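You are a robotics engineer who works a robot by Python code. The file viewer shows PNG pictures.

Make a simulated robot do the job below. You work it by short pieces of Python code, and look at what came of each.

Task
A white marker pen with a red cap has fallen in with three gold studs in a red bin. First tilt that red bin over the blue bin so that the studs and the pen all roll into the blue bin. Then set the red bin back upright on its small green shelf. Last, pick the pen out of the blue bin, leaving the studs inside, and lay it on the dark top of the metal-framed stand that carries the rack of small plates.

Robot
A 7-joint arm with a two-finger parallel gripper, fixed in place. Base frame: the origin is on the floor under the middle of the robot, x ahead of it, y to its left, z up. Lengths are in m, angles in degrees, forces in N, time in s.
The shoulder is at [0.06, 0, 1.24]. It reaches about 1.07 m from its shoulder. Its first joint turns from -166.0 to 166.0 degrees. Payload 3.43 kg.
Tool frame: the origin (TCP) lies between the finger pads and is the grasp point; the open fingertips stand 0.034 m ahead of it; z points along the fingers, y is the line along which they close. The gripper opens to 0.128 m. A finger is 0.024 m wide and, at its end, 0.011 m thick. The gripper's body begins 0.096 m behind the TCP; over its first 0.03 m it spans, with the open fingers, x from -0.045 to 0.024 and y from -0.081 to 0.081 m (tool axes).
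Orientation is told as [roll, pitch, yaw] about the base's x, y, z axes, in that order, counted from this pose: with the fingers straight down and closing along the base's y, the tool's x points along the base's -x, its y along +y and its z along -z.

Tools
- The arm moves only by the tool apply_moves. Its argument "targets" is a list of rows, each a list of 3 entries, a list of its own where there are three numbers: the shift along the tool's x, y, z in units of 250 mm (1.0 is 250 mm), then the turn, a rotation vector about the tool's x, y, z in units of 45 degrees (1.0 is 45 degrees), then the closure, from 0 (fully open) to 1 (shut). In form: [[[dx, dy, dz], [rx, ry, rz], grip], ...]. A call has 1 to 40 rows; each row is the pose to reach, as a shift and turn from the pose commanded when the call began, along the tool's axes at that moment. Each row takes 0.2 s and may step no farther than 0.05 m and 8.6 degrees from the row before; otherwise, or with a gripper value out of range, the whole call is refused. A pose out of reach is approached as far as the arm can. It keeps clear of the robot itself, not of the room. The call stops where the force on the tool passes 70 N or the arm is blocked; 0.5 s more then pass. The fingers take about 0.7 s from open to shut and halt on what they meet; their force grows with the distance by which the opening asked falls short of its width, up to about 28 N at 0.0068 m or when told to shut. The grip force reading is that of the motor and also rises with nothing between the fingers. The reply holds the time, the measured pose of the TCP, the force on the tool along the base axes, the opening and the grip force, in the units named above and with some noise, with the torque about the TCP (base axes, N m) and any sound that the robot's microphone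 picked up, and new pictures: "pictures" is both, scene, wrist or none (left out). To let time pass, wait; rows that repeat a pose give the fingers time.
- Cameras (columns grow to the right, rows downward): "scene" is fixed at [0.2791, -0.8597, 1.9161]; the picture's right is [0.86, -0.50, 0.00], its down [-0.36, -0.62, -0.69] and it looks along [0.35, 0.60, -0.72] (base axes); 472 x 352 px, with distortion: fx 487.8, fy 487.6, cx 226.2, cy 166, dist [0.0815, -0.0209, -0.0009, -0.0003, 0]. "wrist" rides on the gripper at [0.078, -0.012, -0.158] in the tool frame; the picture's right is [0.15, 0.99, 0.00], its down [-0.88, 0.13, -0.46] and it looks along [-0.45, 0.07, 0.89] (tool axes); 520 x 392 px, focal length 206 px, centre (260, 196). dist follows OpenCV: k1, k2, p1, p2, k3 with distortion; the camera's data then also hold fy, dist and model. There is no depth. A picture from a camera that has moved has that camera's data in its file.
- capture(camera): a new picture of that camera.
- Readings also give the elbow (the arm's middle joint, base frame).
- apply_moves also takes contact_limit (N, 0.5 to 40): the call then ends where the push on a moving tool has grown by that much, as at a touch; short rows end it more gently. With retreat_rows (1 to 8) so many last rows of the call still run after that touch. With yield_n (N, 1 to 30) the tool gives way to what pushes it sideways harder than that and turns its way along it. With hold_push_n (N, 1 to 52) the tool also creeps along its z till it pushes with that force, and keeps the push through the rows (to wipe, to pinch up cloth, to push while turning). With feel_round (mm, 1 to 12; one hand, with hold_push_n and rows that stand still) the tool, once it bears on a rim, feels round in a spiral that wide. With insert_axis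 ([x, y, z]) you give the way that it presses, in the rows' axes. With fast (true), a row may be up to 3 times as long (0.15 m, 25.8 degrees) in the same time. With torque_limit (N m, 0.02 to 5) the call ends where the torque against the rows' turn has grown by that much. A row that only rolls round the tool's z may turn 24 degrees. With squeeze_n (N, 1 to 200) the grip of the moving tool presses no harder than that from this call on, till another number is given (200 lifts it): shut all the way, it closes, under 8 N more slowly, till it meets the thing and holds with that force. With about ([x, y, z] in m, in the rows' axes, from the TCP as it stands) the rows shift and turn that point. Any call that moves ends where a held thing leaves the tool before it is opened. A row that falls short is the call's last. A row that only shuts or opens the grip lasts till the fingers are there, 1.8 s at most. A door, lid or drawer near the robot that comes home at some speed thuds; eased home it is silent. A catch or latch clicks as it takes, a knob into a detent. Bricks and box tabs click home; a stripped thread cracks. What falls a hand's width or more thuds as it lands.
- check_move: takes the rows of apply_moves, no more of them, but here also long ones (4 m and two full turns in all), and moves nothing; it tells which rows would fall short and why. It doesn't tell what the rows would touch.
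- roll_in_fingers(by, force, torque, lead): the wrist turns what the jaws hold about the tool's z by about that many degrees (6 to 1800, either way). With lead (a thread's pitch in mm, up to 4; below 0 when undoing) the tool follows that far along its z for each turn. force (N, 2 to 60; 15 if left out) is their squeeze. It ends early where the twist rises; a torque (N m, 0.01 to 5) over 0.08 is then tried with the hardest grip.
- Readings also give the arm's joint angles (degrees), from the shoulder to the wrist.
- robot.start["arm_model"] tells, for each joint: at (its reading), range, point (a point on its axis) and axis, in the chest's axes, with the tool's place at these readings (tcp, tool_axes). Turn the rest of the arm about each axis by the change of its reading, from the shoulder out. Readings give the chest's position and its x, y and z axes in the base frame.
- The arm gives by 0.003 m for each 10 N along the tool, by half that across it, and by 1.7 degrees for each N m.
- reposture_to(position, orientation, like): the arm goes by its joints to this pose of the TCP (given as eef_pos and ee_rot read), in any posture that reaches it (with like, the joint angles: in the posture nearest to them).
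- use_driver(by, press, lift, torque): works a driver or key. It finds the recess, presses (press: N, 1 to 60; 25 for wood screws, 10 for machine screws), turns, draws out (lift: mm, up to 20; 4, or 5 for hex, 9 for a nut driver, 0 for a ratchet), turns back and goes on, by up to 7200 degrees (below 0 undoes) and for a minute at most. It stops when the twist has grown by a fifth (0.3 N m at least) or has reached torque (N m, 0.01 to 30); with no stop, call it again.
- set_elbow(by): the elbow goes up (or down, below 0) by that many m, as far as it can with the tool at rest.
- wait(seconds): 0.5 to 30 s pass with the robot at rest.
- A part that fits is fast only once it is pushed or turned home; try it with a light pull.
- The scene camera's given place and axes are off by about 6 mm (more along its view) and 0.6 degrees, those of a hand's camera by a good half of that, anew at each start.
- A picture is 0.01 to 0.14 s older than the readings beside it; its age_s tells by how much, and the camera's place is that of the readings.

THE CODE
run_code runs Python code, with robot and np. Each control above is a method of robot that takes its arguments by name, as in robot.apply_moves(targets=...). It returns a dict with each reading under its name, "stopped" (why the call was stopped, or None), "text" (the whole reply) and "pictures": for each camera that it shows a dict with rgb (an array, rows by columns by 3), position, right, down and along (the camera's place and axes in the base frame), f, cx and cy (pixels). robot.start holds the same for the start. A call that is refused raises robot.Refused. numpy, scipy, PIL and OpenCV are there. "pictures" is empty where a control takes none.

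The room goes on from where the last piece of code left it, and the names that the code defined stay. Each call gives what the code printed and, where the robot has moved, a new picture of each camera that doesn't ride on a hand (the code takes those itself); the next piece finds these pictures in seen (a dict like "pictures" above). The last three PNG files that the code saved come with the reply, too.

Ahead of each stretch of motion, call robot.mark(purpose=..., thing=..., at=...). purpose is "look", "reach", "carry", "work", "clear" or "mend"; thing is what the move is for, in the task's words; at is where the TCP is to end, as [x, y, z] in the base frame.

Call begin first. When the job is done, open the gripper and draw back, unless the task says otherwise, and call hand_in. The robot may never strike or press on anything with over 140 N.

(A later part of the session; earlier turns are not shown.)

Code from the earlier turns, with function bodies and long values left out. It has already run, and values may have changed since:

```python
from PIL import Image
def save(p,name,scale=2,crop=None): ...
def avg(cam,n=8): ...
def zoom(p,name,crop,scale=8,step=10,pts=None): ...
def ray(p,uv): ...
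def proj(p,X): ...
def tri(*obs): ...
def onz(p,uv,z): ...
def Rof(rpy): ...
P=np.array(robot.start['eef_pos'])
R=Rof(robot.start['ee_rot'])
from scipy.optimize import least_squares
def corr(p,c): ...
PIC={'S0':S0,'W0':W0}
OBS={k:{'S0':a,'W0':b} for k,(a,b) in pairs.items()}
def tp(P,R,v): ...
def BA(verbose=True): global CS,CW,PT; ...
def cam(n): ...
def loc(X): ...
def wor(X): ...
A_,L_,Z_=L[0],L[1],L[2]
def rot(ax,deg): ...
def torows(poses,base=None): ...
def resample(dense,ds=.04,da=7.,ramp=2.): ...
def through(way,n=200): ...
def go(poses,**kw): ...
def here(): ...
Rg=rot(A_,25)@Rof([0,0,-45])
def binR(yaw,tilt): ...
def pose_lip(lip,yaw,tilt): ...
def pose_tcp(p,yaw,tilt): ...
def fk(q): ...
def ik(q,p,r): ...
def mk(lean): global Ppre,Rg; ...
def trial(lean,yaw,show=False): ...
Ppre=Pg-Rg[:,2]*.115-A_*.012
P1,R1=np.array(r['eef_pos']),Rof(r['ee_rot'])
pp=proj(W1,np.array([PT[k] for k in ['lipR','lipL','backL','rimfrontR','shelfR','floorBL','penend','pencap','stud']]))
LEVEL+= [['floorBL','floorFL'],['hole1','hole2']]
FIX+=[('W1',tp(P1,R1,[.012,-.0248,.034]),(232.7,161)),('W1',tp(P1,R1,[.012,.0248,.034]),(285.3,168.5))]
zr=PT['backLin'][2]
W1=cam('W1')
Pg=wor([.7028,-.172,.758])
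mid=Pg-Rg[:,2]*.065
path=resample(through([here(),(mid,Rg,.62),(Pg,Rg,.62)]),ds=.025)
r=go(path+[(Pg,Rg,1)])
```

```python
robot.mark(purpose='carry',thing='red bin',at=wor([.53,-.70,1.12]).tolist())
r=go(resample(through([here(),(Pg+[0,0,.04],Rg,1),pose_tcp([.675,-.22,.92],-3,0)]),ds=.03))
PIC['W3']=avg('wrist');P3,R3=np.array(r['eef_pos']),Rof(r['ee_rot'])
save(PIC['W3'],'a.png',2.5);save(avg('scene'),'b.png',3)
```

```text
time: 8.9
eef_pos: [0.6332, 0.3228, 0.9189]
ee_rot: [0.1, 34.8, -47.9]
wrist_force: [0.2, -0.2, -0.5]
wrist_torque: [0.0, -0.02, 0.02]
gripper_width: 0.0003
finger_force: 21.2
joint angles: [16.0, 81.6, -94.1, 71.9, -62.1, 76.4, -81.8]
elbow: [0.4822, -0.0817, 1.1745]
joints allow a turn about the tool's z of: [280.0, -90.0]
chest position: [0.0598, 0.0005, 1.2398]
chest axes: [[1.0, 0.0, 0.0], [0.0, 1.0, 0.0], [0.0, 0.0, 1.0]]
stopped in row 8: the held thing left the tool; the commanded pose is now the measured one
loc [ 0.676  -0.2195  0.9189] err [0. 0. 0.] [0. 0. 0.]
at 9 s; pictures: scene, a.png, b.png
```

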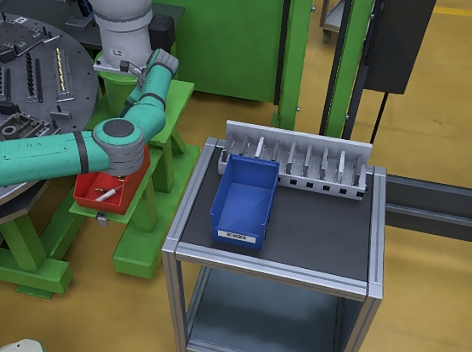

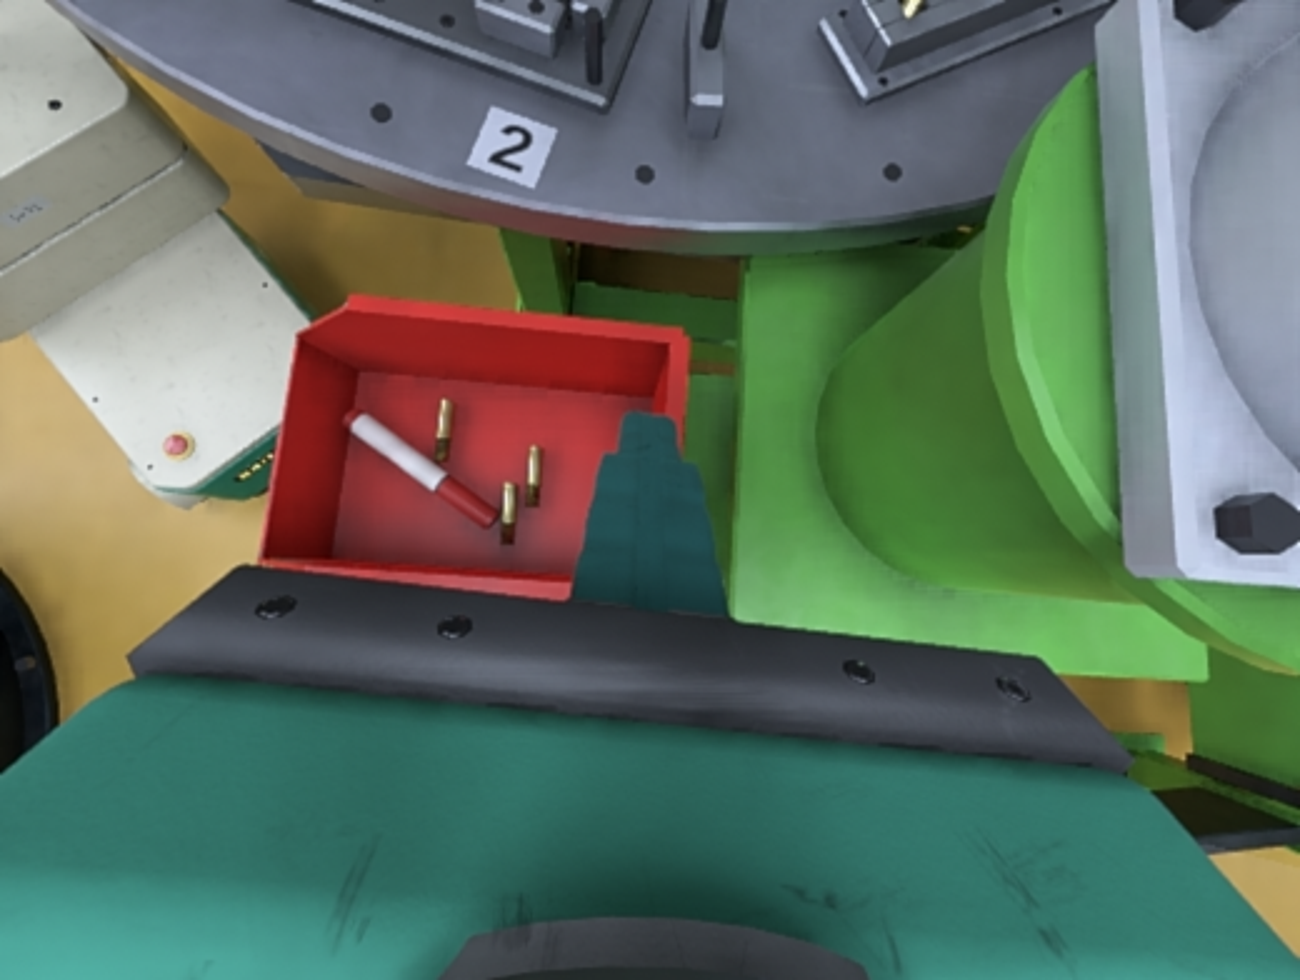

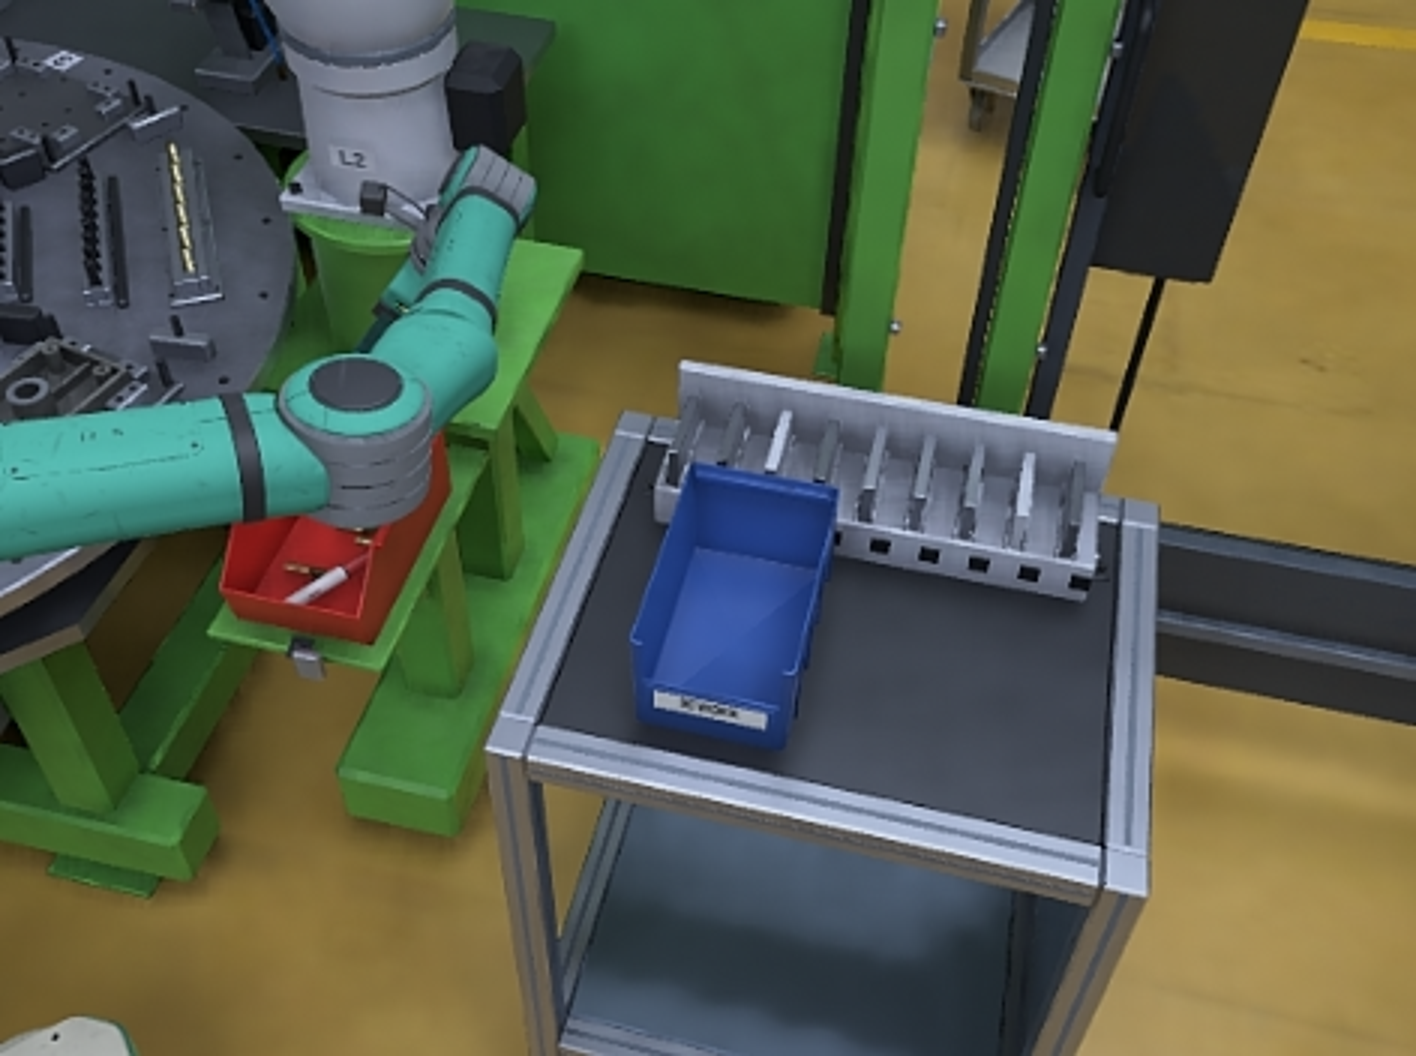

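```python
W3=cam('W3');ks=['lipR','lipL','backL','rimfrontR','rimfrontL','floorBL','floorFL','backLin','hole1','hole2']
zoom(PIC['W3'],'a.png',(90,55,370,250),5,pts=proj(W3,np.array([PT[k] for k in ks])))
zoom(PIC['W2'],'b.png',(190,70,320,260),6,pts=proj(cam('W2'),np.array([PT[k] for k in ks])))
PIC['S3']=avg('scene');zoom(PIC['S3'],'c.png',(55,135,175,240),9,pts=proj(cam('S3'),np.array([PT[k] for k in ks])))
```

```text
at 9 s; pictures: a.png, b.png, c.png
```

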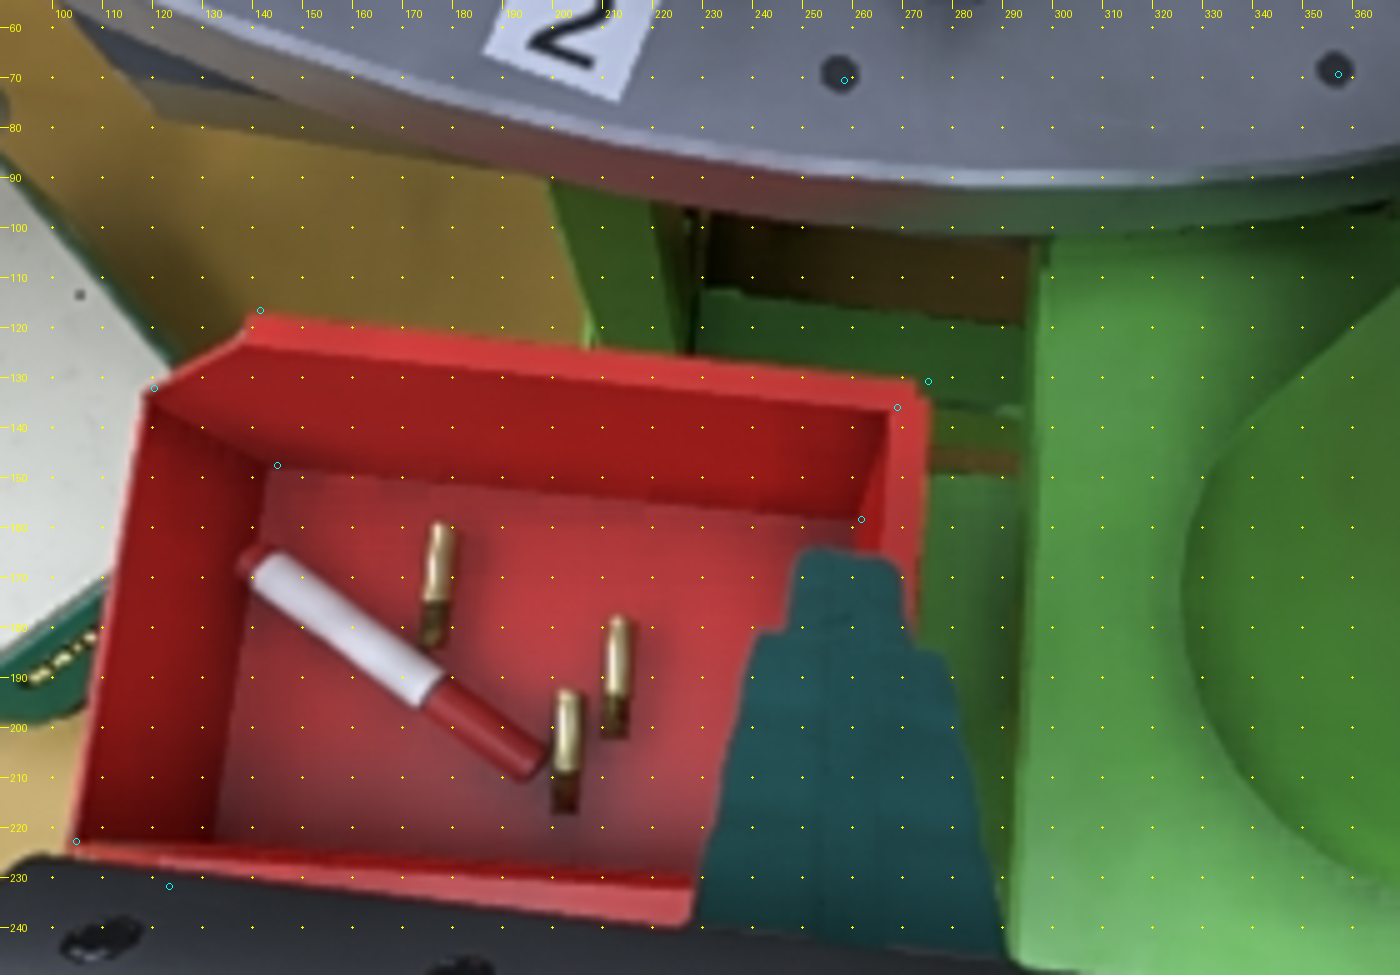

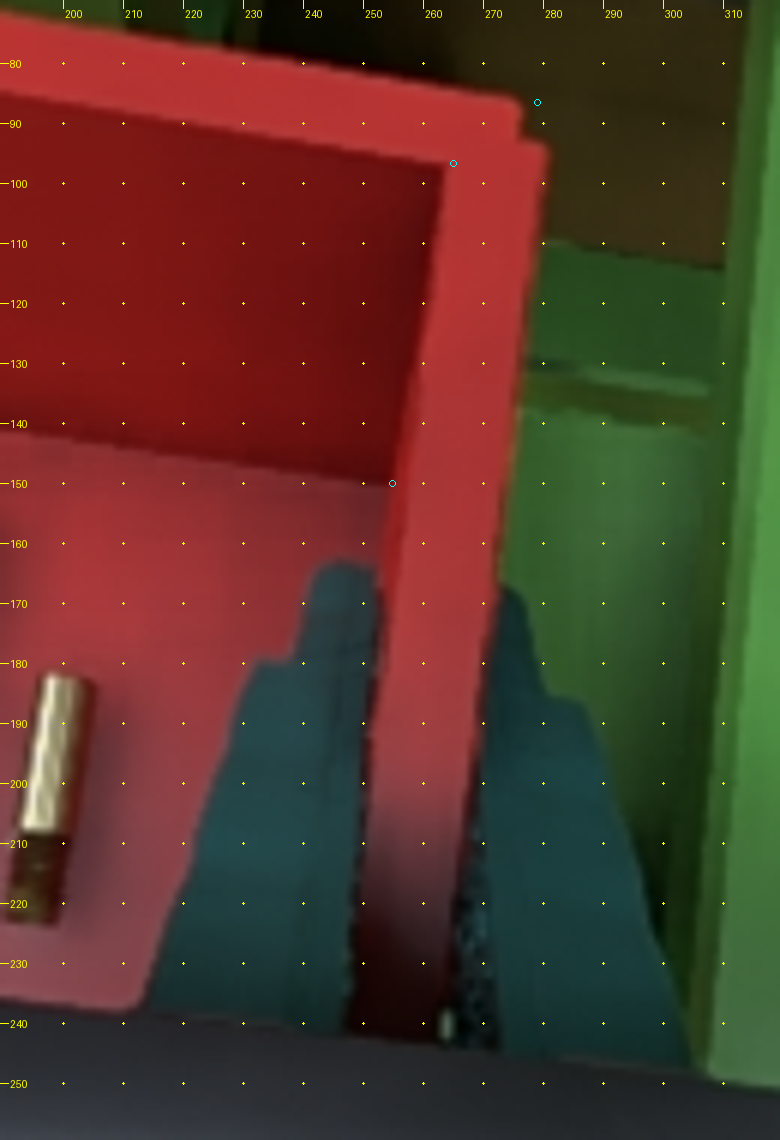

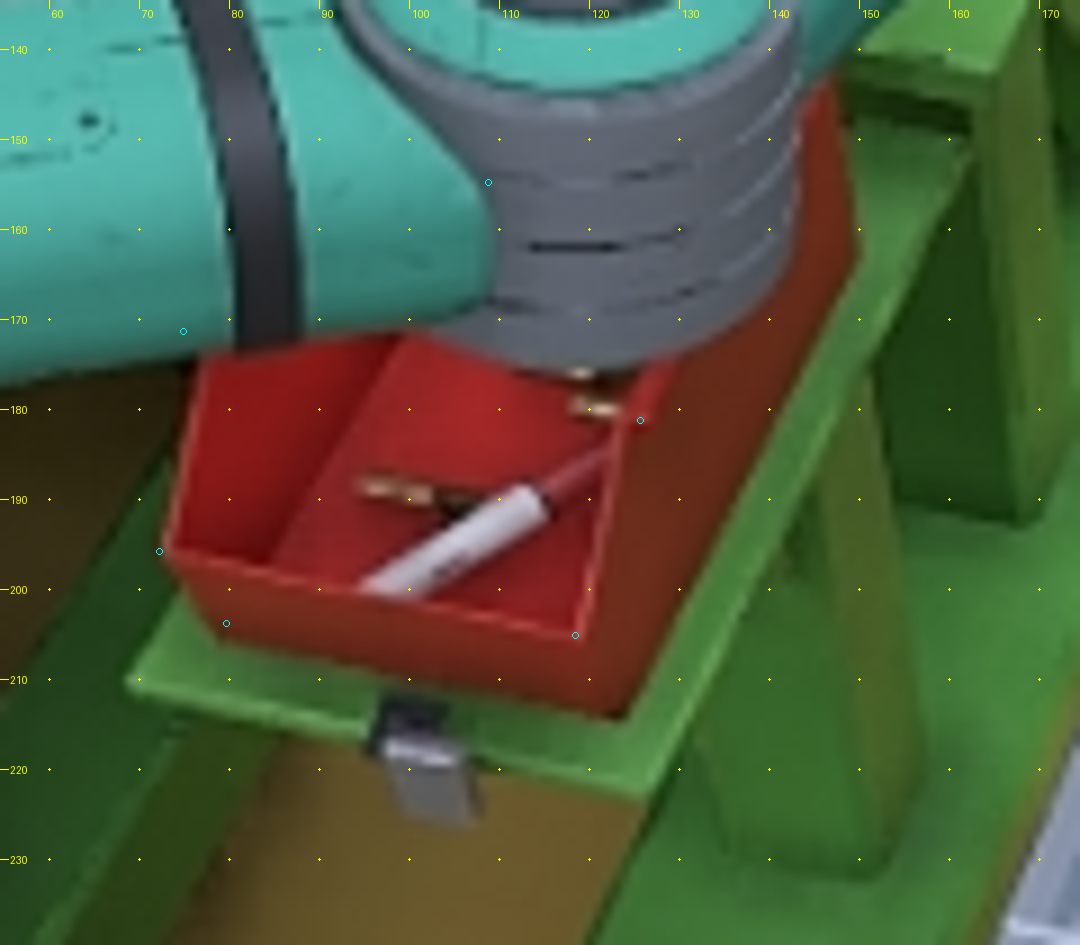

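```python
OBS['hole1']['W3']=(257.5,69.2);OBS['hole2']['W3']=(356.6,68.3)
OBS['plateFR']={'S0':(147.3,74.3),'W3':(470,229)};OBS['plateFL']={'S0':(93.5,65.5),'W0':(432,212),'W3':(446,1)}
LEVEL.append(['plateFR','plateFL'])
BA(False)
for k in ['plateFR','plateFL','backLin','backRin','floorBL','shelfR','standFL','blueBL','hole1']: print(k,loc(PT[k]),{n:np.round(proj(cam(n),PT[k])[0]-uv,1).tolist() for n,uv in OBS[k].items()})
ob=[('S0',u) for u in [(100,73),(112,79),(125,81),(140,80),(152,75),(166,60)]]+[('W0',u) for u in [(383,225),(400,216),(420,212.5),(448,222),(452,235)]]+[('W3',u) for u in [(404,100),(412,150),(445,205),(490,252)]]+[('W1',u) for u in [(489,2),(495,45),(519,110)]]
CM={n:cam(n) for n in PIC}
s=least_squares(lambda x:[np.linalg.norm(loc(onz(CM[n],u,x[3]))[:2]-x[:2])-x[2] for n,u in ob],[.9,-.15,.13,.95]);print('flange',s.x,s.fun)
W=cam('W0')
for uv in [(97,226),(52,263),(419,263),(453,305),(52,272),(448,310),(0,310),(519,383)]:
    o,d=ray(W,uv);o=R.T@(o-P);d=R.T@d;print(uv,'hand at x=.024',o+d*(.024-o[0])/d[0],'x=.018',o+d*(.018-o[0])/d[0])
zoom(PIC['S3'],'c.png',(100,35,200,135),9);zoom(PIC['W0'],'b.png',(300,160,420,280),8)
```

```text
cost 21.762402490397452 180 [ 0.0023 -0.0024  0.0064  0.001   0.0145  0.0032] [ 0.0006  0.0006 -0.0004 -0.0021  0.007   0.0007]
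plateFR [ 0.8239 -0.2382  0.9622] {'S0': [-0.3, 0.3], 'W3': [0.1, 0.0]}
plateFL [ 0.8159 -0.0549  0.9623] {'S0': [0.0, 1.7], 'W0': [0.5, 1.1], 'W3': [-0.1, -0.0]}
backLin [ 0.6968 -0.1084  0.7908] {'W0': [0.2, 0.0], 'W1': [-0.2, 0.2], 'S0': [-0.2, -0.7]}
backRin [ 0.6965 -0.2577  0.7908] {'W1': [-0.1, -0.2], 'S0': [0.8, -0.2]}
floorBL [ 0.6966 -0.1101  0.6831] {'S0': [0.4, -0.3], 'W0': [-0.2, -0.5], 'W1': [0.1, -0.1]}
shelfR [ 0.4371 -0.283   0.6761] {'S0': [0.0, -0.2], 'W0': [-0.2, 0.1], 'W1': [-0.0, -0.1]}
standFL [ 0.3047 -0.452   0.7773] {'S0': [-0.2, -0.3], 'W0': [-0.5, 0.4]}
blueBL [ 0.6023 -0.574   0.8939] {'S0': [-0.1, 0.2], 'W0': [0.0, 0.3]}
hole1 [ 0.6717 -0.0202  0.8171] {'W0': [-0.2, -0.1], 'W1': [-0.2, -0.6], 'S1': [-0.2, 0.2], 'W3': [0.7, 0.8]}
flange [ 0.9165 -0.1412  0.1235  0.9431] [-0.0025 -0.0013  0.      0.0026 -0.0018 -0.0008  0.0044  0.0024 -0.001
  0.0004  0.001  -0.0001 -0.0011 -0.0039  0.0016 -0.0011 -0.0004  0.0015]
(97, 226) hand at x=.024 [ 0.024  -0.062  -0.0952] x=.018 [ 0.018 -0.068 -0.088]
(52, 263) hand at x=.024 [ 0.024  -0.0623 -0.1131] x=.018 [ 0.018  -0.0683 -0.1081]
(419, 263) hand at x=.024 [ 0.024   0.0628 -0.0954] x=.018 [ 0.018   0.0712 -0.0884]
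(453, 305) hand at x=.024 [ 0.024   0.0608 -0.114 ] x=.018 [ 0.018   0.0691 -0.109 ]
(52, 272) hand at x=.024 [ 0.024  -0.0598 -0.116 ] x=.018 [ 0.018  -0.0655 -0.1113]
(448, 310) hand at x=.024 [ 0.024   0.0572 -0.116 ] x=.018 [ 0.018   0.0651 -0.1113]
(0, 310) hand at x=.024 [ 0.024  -0.0615 -0.1271] x=.018 [ 0.018  -0.0674 -0.1236]
(519, 383) hand at x=.024 [ 0.024   0.0595 -0.134 ] x=.018 [ 0.018   0.0676 -0.1314]
at 9 s; pictures: c.png, b.png
```

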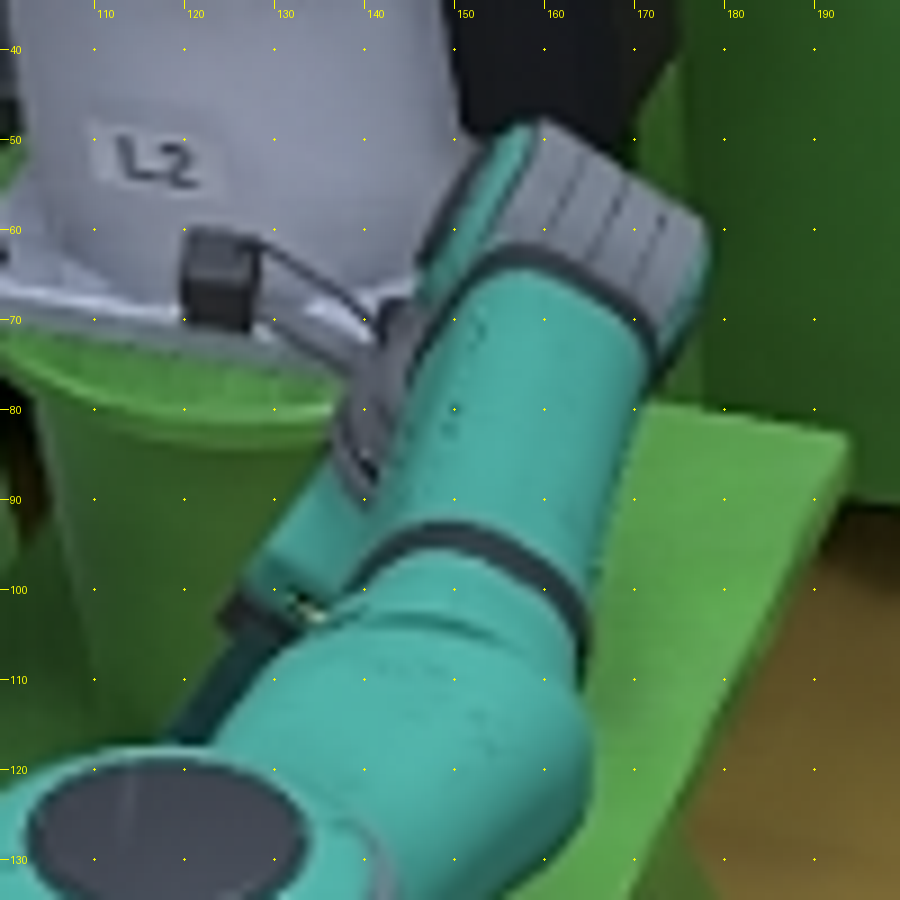

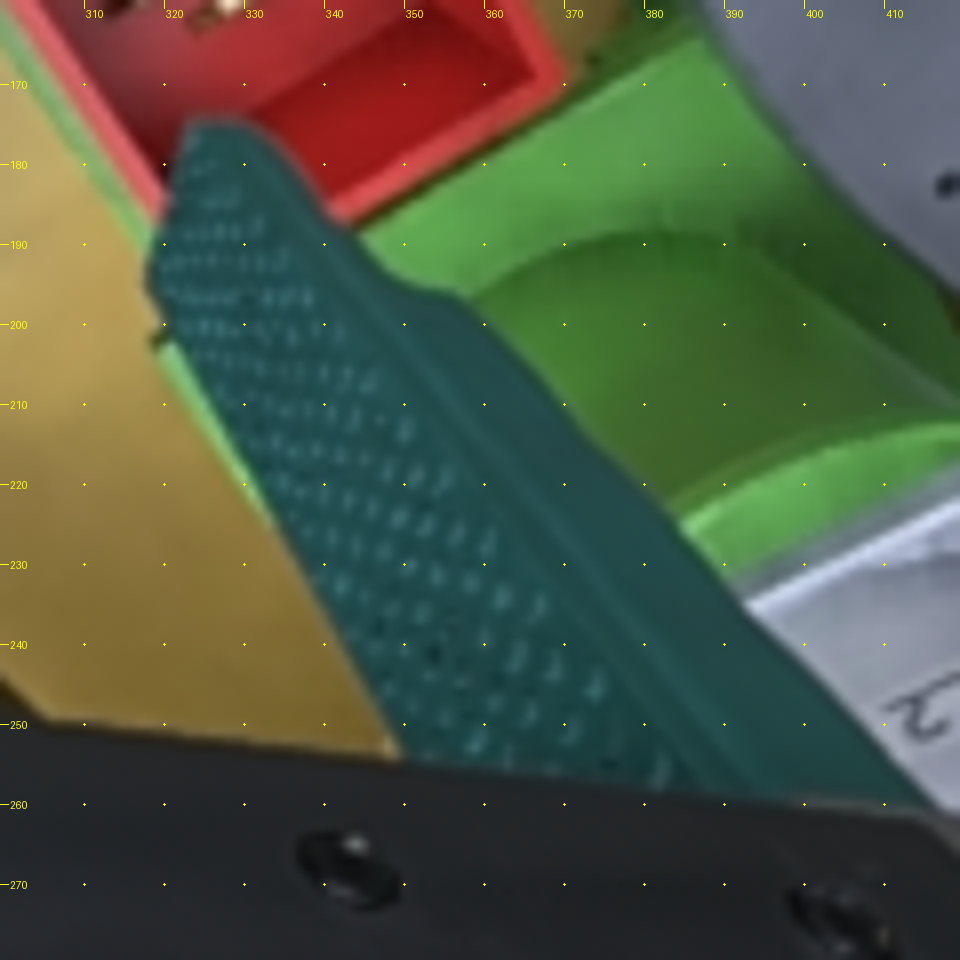

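```python
del OBS['plateFL'];LEVEL.pop();BA(False)
W3=cam('W3')
for uv in [(267.5,137.3),(275.7,134.5),(273,180),(137.5,123),(141,117.5)]: print(loc(onz(W3,uv,.791)))
Pg=wor([.7015,-.178,.728]);lip0=wor([.447,-.186,.741])
qn=r['joint angles']
def trial(lean,yaw,show=False):
    mk(lean)
    f=loc(rot(Z_,yaw)@(-A_));c=np.array([.487,-.648,0])
    test=[(Ppre,Rg,.6),(Pg,Rg,.6),pose_tcp([.65,-.21,.92],0,10),pose_tcp([.60,-.42,1.07],yaw*.3,20),pose_tcp(c-f*.07+[0,.05,1.11],yaw*.8,30),pose_tcp(c-f*.10+[0,0,1.14],yaw,45),pose_lip(c-f*.015+[0,0,.925],yaw,65)]+[pose_lip(c-f*.02+[0,0,.9],yaw,t) for t in (80,90,100,110,120)]
    txt=robot.check_move(targets=torows(test))['text']
    q=qn;Q=[]
    for p,r,g in resample(through([here()]+test[:2]))+resample(through(test[1:])): q=ik(q,p,r);Q.append(q)
    Q=np.array(Q);print(lean,yaw,txt,'| min',np.round(Q.min(0)[3:]),'max',np.round(Q.max(0)[3:]),'step',np.abs(np.diff(Q,axis=0)).max().round())
for lean in (12,):
    for yaw in (-20,-25,-30,-35,-40,-45,-50,-55,-60,-90,-100,-115): trial(lean,yaw)
```

```text
cost 16.886480913102858 173 [ 0.0033 -0.0017  0.0023  0.0011  0.0144  0.0042] [ 0.0008  0.0007 -0.0004 -0.0017  0.0066 -0.0001]
[ 0.6947 -0.111   0.791 ]
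[ 0.7073 -0.105   0.791 ]
[ 0.7075 -0.1776  0.791 ]
[ 0.5007 -0.1099  0.791 ]
[ 0.5044 -0.1008  0.791 ]
12 -20 every row is in reach | min [  65.  -84.   26. -180.] max [ 99. -50.  76. -63.] step 11.0
12 -25 every row is in reach | min [  65.  -88.   16. -180.] max [102. -53.  76. -63.] step 16.0
12 -30 every row is in reach | min [  65. -135.  -26.  -90.] max [106. -63.  76. -63.] step 12.0
12 -35 every row is in reach | min [  65. -161.  -15.  -84.] max [109. -63.  76. -56.] step 18.0
12 -40 every row is in reach | min [  65. -182.   -9.  -81.] max [112. -63.  76. -43.] step 18.0
12 -45 every row is in reach | min [  65. -203.   -4.  -81.] max [114. -63.  76. -31.] step 19.0
12 -50 every row is in reach | min [  65. -227.    0.  -81.] max [116. -63.  76. -20.] step 18.0
12 -55 every row is in reach | min [  65. -255.   20.  -81.] max [117. -63.  76.   7.] step 17.0
12 -60 would fall short: row 8, 9, 10, 11, 12 (row 8: joint 5 at its end (1 is at the shoulder); short by 0.013 m and 3.0 degrees; another posture of the arm reaches the last pose) | min [  65. -249.   37.  -81.] max [118. -63.  76.  13.] step 17.0
12 -90 would fall short: row 11, 12 (row 11: joint 3, 5 at its end (1 is at the shoulder); short by 0.011 m and 3.0 degrees; another posture of the arm reaches the last pose) | min [  65. -188.   57.  -81.] max [109. -63. 124.  38.] step 10.0
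12 -100 would fall short: row 12 (row 12: joint 3, 6 at its end (1 is at the shoulder); short by 0.041 m and 10.0 degrees; another posture of the arm reaches the last pose) | min [  65. -169.   58.  -81.] max [102. -63. 126.  42.] step 8.0
12 -115 would fall short: row 11, 12 (row 11: joint 3, 6 at its end (1 is at the shoulder); short by 0.01 m and 2.0 degrees; another posture of the arm reaches the last pose) | min [  65. -149.   58.  -81.] max [101. -63. 126.  43.] step 7.0
at 9 s; pictures: scene
```

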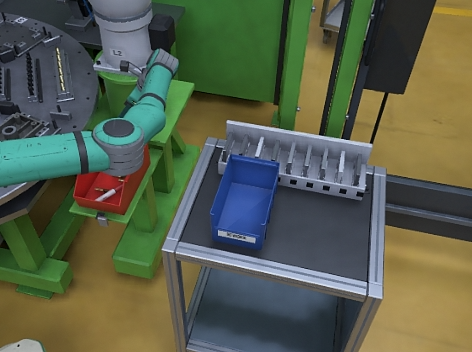

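```python
mk(12)
robot.mark(purpose='mend',thing='red bin',at=Pg.tolist())
path=resample(through([here(),(Pg-Rg[:,2]*.118-A_*.006,Rg,.62),(Pg-Rg[:,2]*.06-A_*.002,Rg,.64),(Pg,Rg,.72)]),ds=.028,da=6.5)
r=go(path)
r=go([(Pg,Rg,1)])
PIC['W4']=avg('wrist');P4,R4=np.array(r['eef_pos']),Rof(r['ee_rot'])
save(PIC['W4'],'a.png',2.5)
```

```text
time: 11.5
eef_pos: [0.6207, 0.3706, 0.7287]
ee_rot: [0.0, 11.9, -44.8]
wrist_force: [0.4, 0.3, -0.3]
wrist_torque: [-0.04, -0.02, -0.03]
gripper_width: 0.0372
finger_force: 0.0
joint angles: [1.9, 76.5, -108.9, 65.4, -82.7, 63.5, -73.5]
elbow: [0.4776, 0.0257, 1.1223]
joints allow a turn about the tool's z of: [250.0, -90.0]
chest position: [0.0598, 0.0006, 1.2398]
chest axes: [[1.0, 0.0, 0.0], [0.0, 1.0, -0.0001], [0.0, 0.0001, 1.0]]
loc [ 0.701  -0.1768  0.7287] err [-0.0012  0.0004  0.0007] [-0.0706 -0.0708  0.2   ]
time: 12.1
eef_pos: [0.6207, 0.3703, 0.7284]
ee_rot: [-0.1, 11.8, -44.8]
wrist_force: [-0.2, -0.6, -0.3]
mean force: [0.04, -0.47, 0.09]
wrist_torque: [-0.08, 0.03, 0.03]
gripper_width: 0.0114
finger_force: 28.1
joint angles: [1.8, 76.4, -108.9, 65.3, -82.7, 63.6, -73.6]
elbow: [0.4776, 0.0257, 1.1223]
joints allow a turn about the tool's z of: [250.0, -90.0]
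chest position: [0.0598, 0.0006, 1.2398]
chest axes: [[1.0, 0.0, 0.0], [0.0, 1.0, 0.0], [0.0, 0.0, 1.0]]
loc [ 0.7007 -0.1771  0.7284] err [-0.0012  0.0001  0.0004] [-0.2105 -0.0726  0.2206]
at 12 s; pictures: scene, a.png
```

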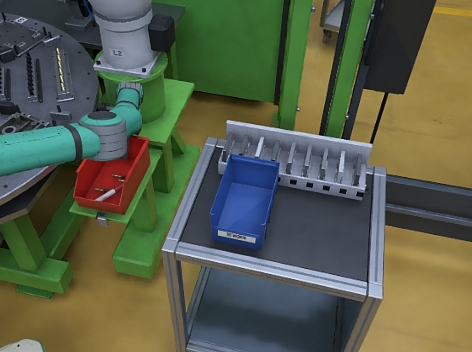

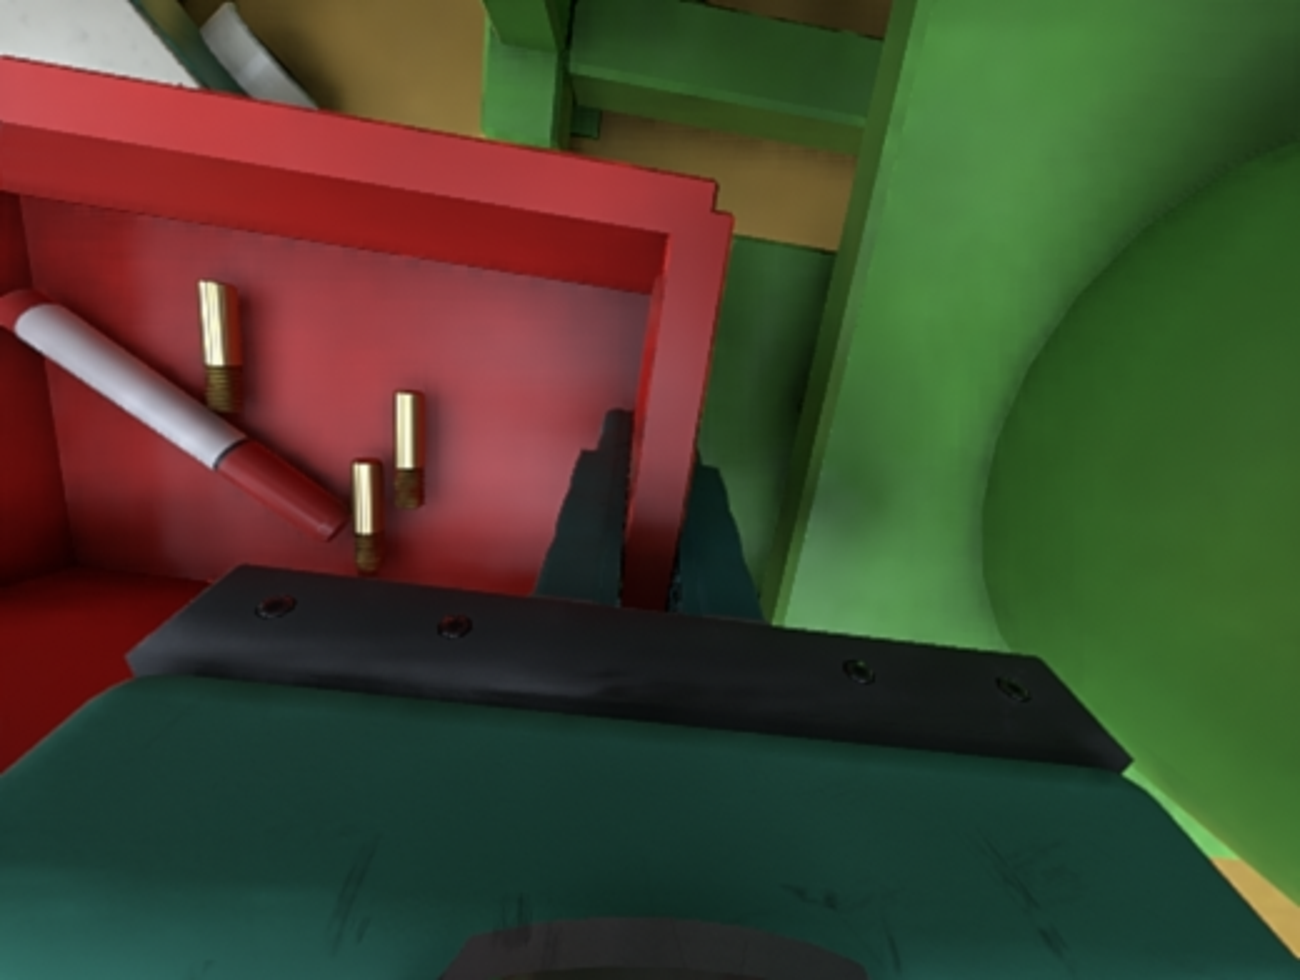

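```python
r=go([(Pg+[0,0,h],Rg,1) for h in (.004,.01,.015,.015,.015)])
PIC['W5']=avg('wrist');P5,R5=np.array(r['eef_pos']),Rof(r['ee_rot'])
print(loc(r['mean force']),loc(r['wrist_torque']))
save(PIC['W5'],'a.png',2.5)
```

```text
time: 14.0
eef_pos: [0.6229, 0.371, 0.7421]
ee_rot: [-0.1, 11.8, -44.8]
wrist_force: [0.2, 0.4, -2.7]
mean force: [0.01, 0.03, -3.56]
wrist_torque: [0.2, -0.23, 0.0]
gripper_width: 0.0118
finger_force: 28.2
joint angles: [2.4, 77.6, -108.5, 66.7, -82.3, 64.3, -72.9]
elbow: [0.4824, 0.0192, 1.1323]
joints allow a turn about the tool's z of: [250.0, -100.0]
chest position: [0.0598, 0.0006, 1.2398]
chest axes: [[1.0, 0.0, 0.0], [0.0, 1.0, -0.0001], [0.0, 0.0001, 1.0]]
loc [ 0.7028 -0.1781  0.7421] err [ 0.001   0.0008 -0.0009] [-0.2105 -0.0726  0.2206]
[ 0.0283  0.0141 -3.56  ] [-0.0212 -0.3041  0.    ]
at 14 s; pictures: scene, a.png
```

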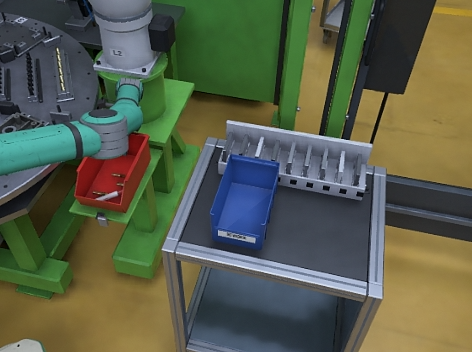

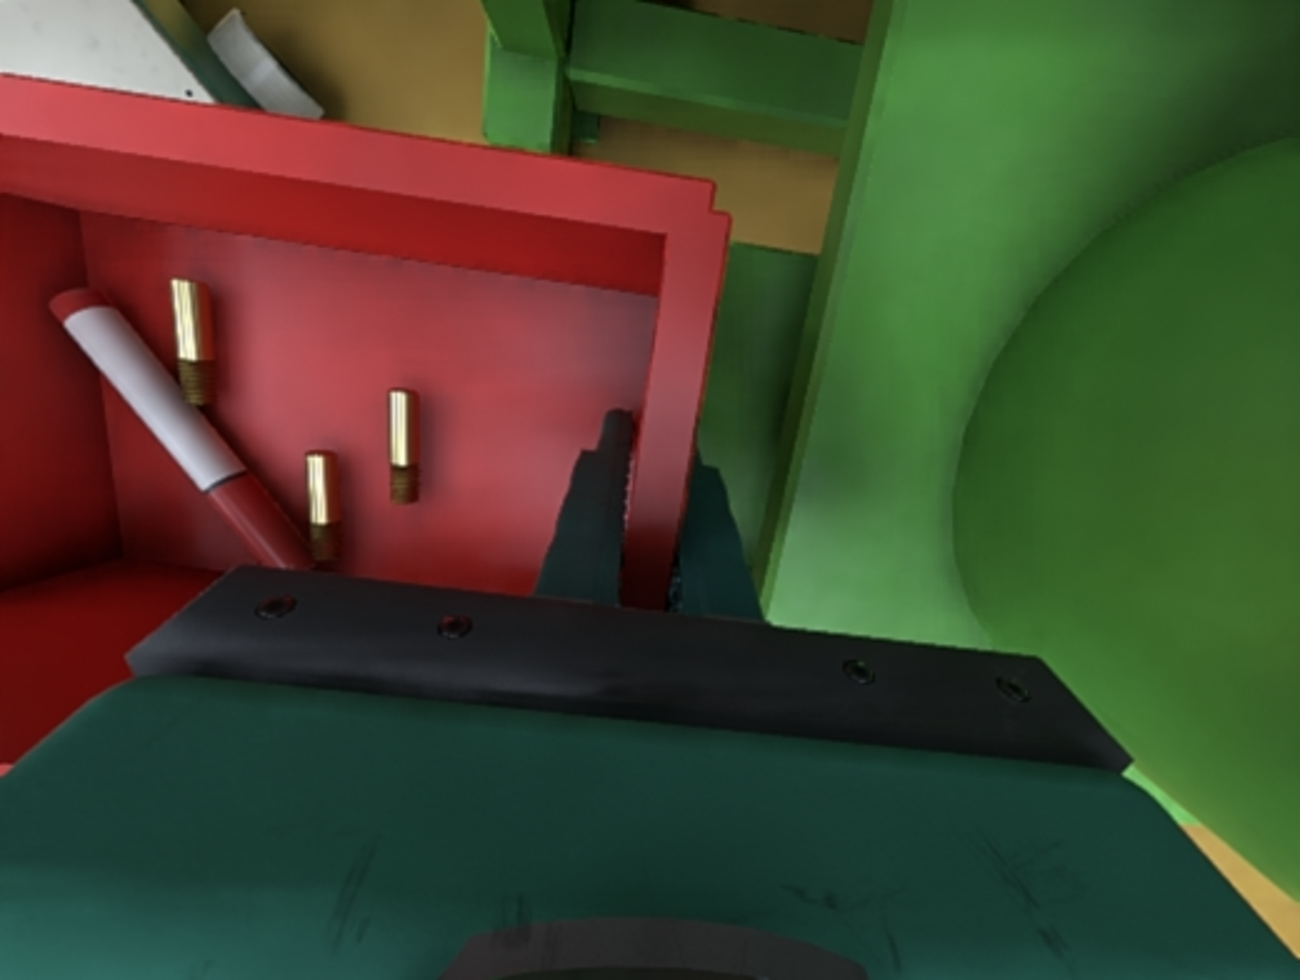

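```python
r=go([(Pg+[0,0,h],Rg,1) for h in (.020,.027,.032,.032,.032)])
PIC['W6']=avg('wrist');P6,R6=np.array(r['eef_pos']),Rof(r['ee_rot'])
print(loc(r['mean force']),loc(r['wrist_torque']))
save(PIC['W6'],'a.png',2.5)
def strip(ns,crop,name,sc=5):
    ims=[Image.fromarray(PIC[n]['rgb']).crop(crop) for n in ns];w,h=ims[0].size
    o=Image.new('RGB',(w*len(ims),h))
    for i,m in enumerate(ims):o.paste(m,(i*w,0))
    o.resize((o.width*sc,o.height*sc),Image.BICUBIC).save(name)
strip(['W4','W5','W6'],(230,50,320,250),'b.png')
```

```text
time: 15.1
eef_pos: [0.6207, 0.3705, 0.7599]
ee_rot: [0.2, 12.1, -44.8]
wrist_force: [0.6, 0.6, -3.7]
mean force: [-0.07, -0.15, -3.74]
wrist_torque: [0.43, -0.31, -0.01]
gripper_width: 0.0121
finger_force: 27.8
joint angles: [3.2, 78.9, -108.1, 68.7, -82.0, 64.8, -71.9]
elbow: [0.4834, 0.0132, 1.1432]
joints allow a turn about the tool's z of: [250.0, -100.0]
chest position: [0.0598, 0.0006, 1.2398]
chest axes: [[1.0, 0.0, 0.0], [0.0, 1.0, -0.0001], [0.0, 0.0001, 1.0]]
loc [ 0.7009 -0.1769  0.7599] err [-0.0012  0.0003 -0.0001] [ 0.2091 -0.0672  0.1582]
[-0.1556 -0.0566 -3.74  ] [ 0.0849 -0.5233 -0.01  ]
at 15 s; pictures: scene, a.png, b.png
```

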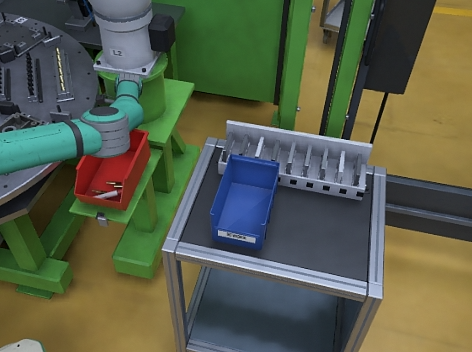

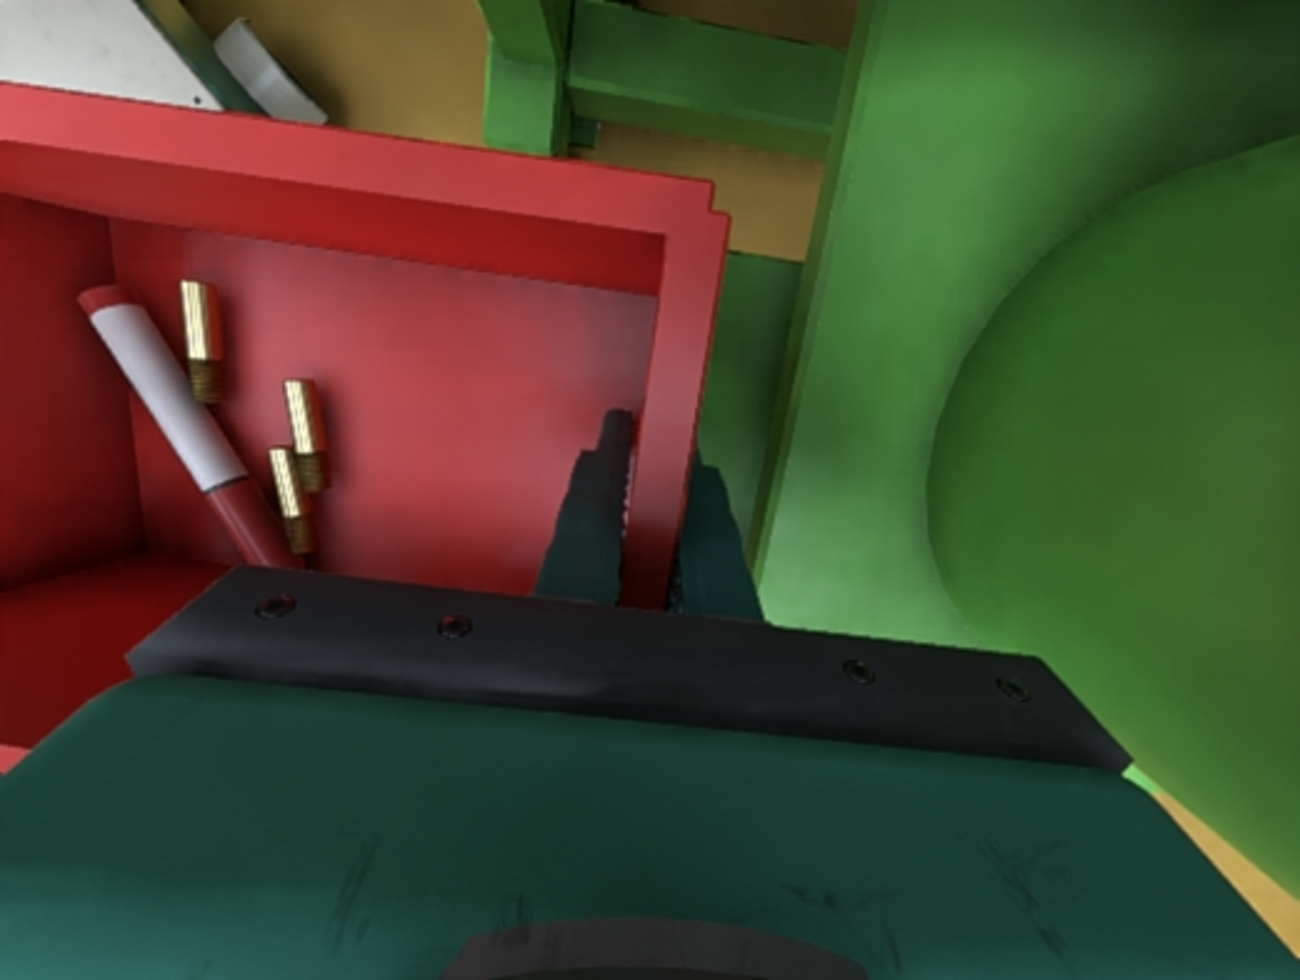

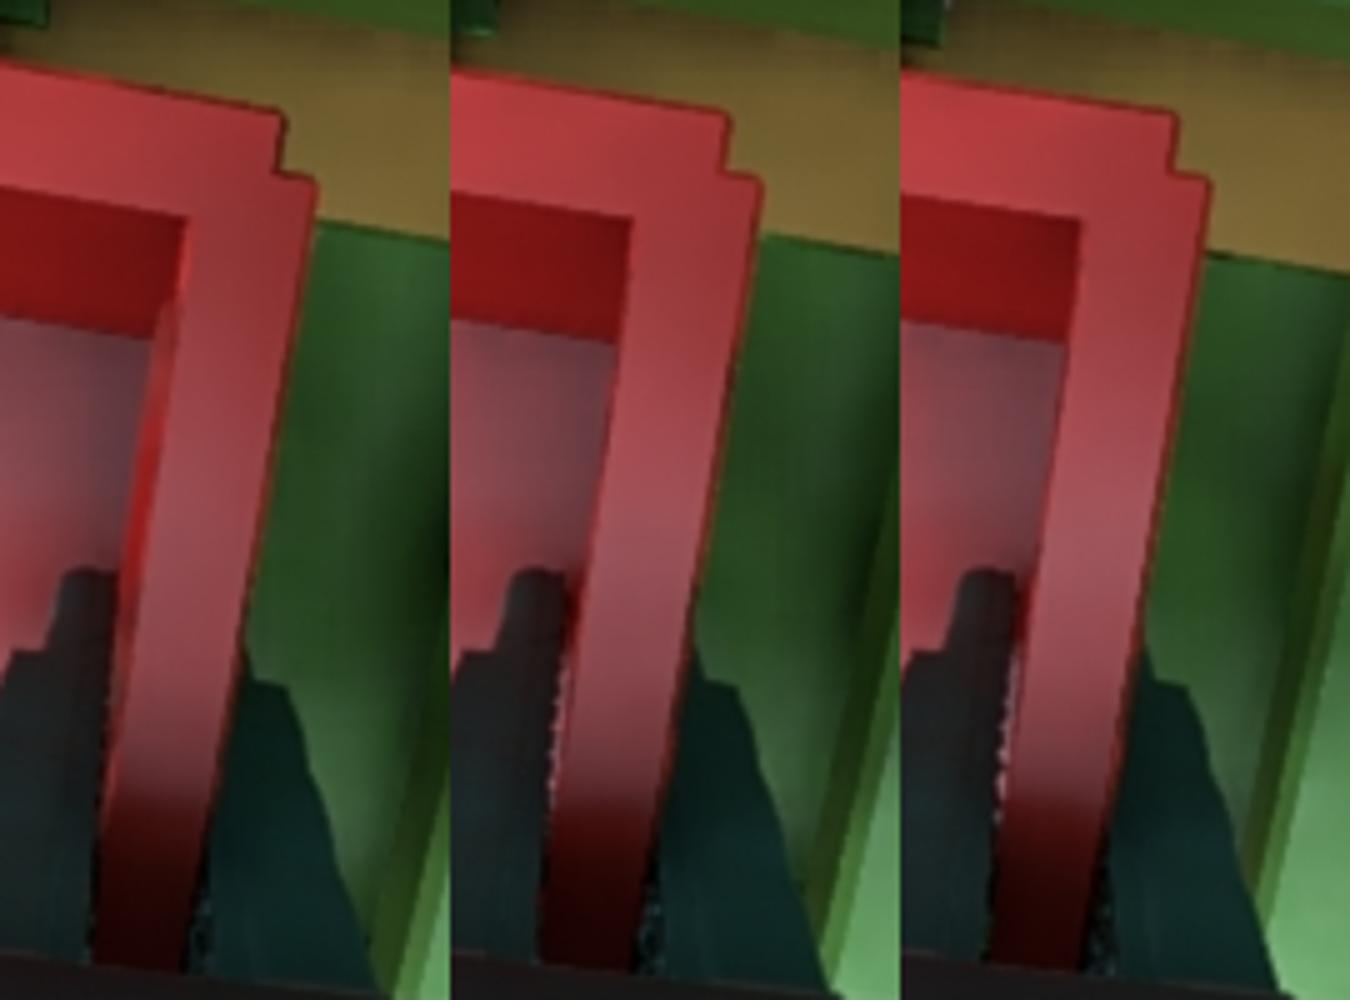

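```python
Rg35=rot(A_,35)@Rof([0,0,-45]);Po=wor([.7028,-.172,.758])
print([repr(float(g)) for _,_,g in resample(through([(Po,Rg35,1),(Po+[0,0,.04],Rg35,1),(wor([.675,-.22,.92]),binR(-3,0)@Rg35,1)]),ds=.03)])
zoom(PIC['W4'],'a.png',(0,10,130,320),4);zoom(PIC['W6'],'b.png',(0,10,130,320),4)
PIC['S6']=avg('scene');zoom(PIC['S6'],'c.png',(55,115,175,240),9)
```

```text
['1.0', '1.0', '1.0', '1.0', '1.0', '1.0', '1.0', '1.0']
at 15 s; pictures: a.png, b.png, c.png
```

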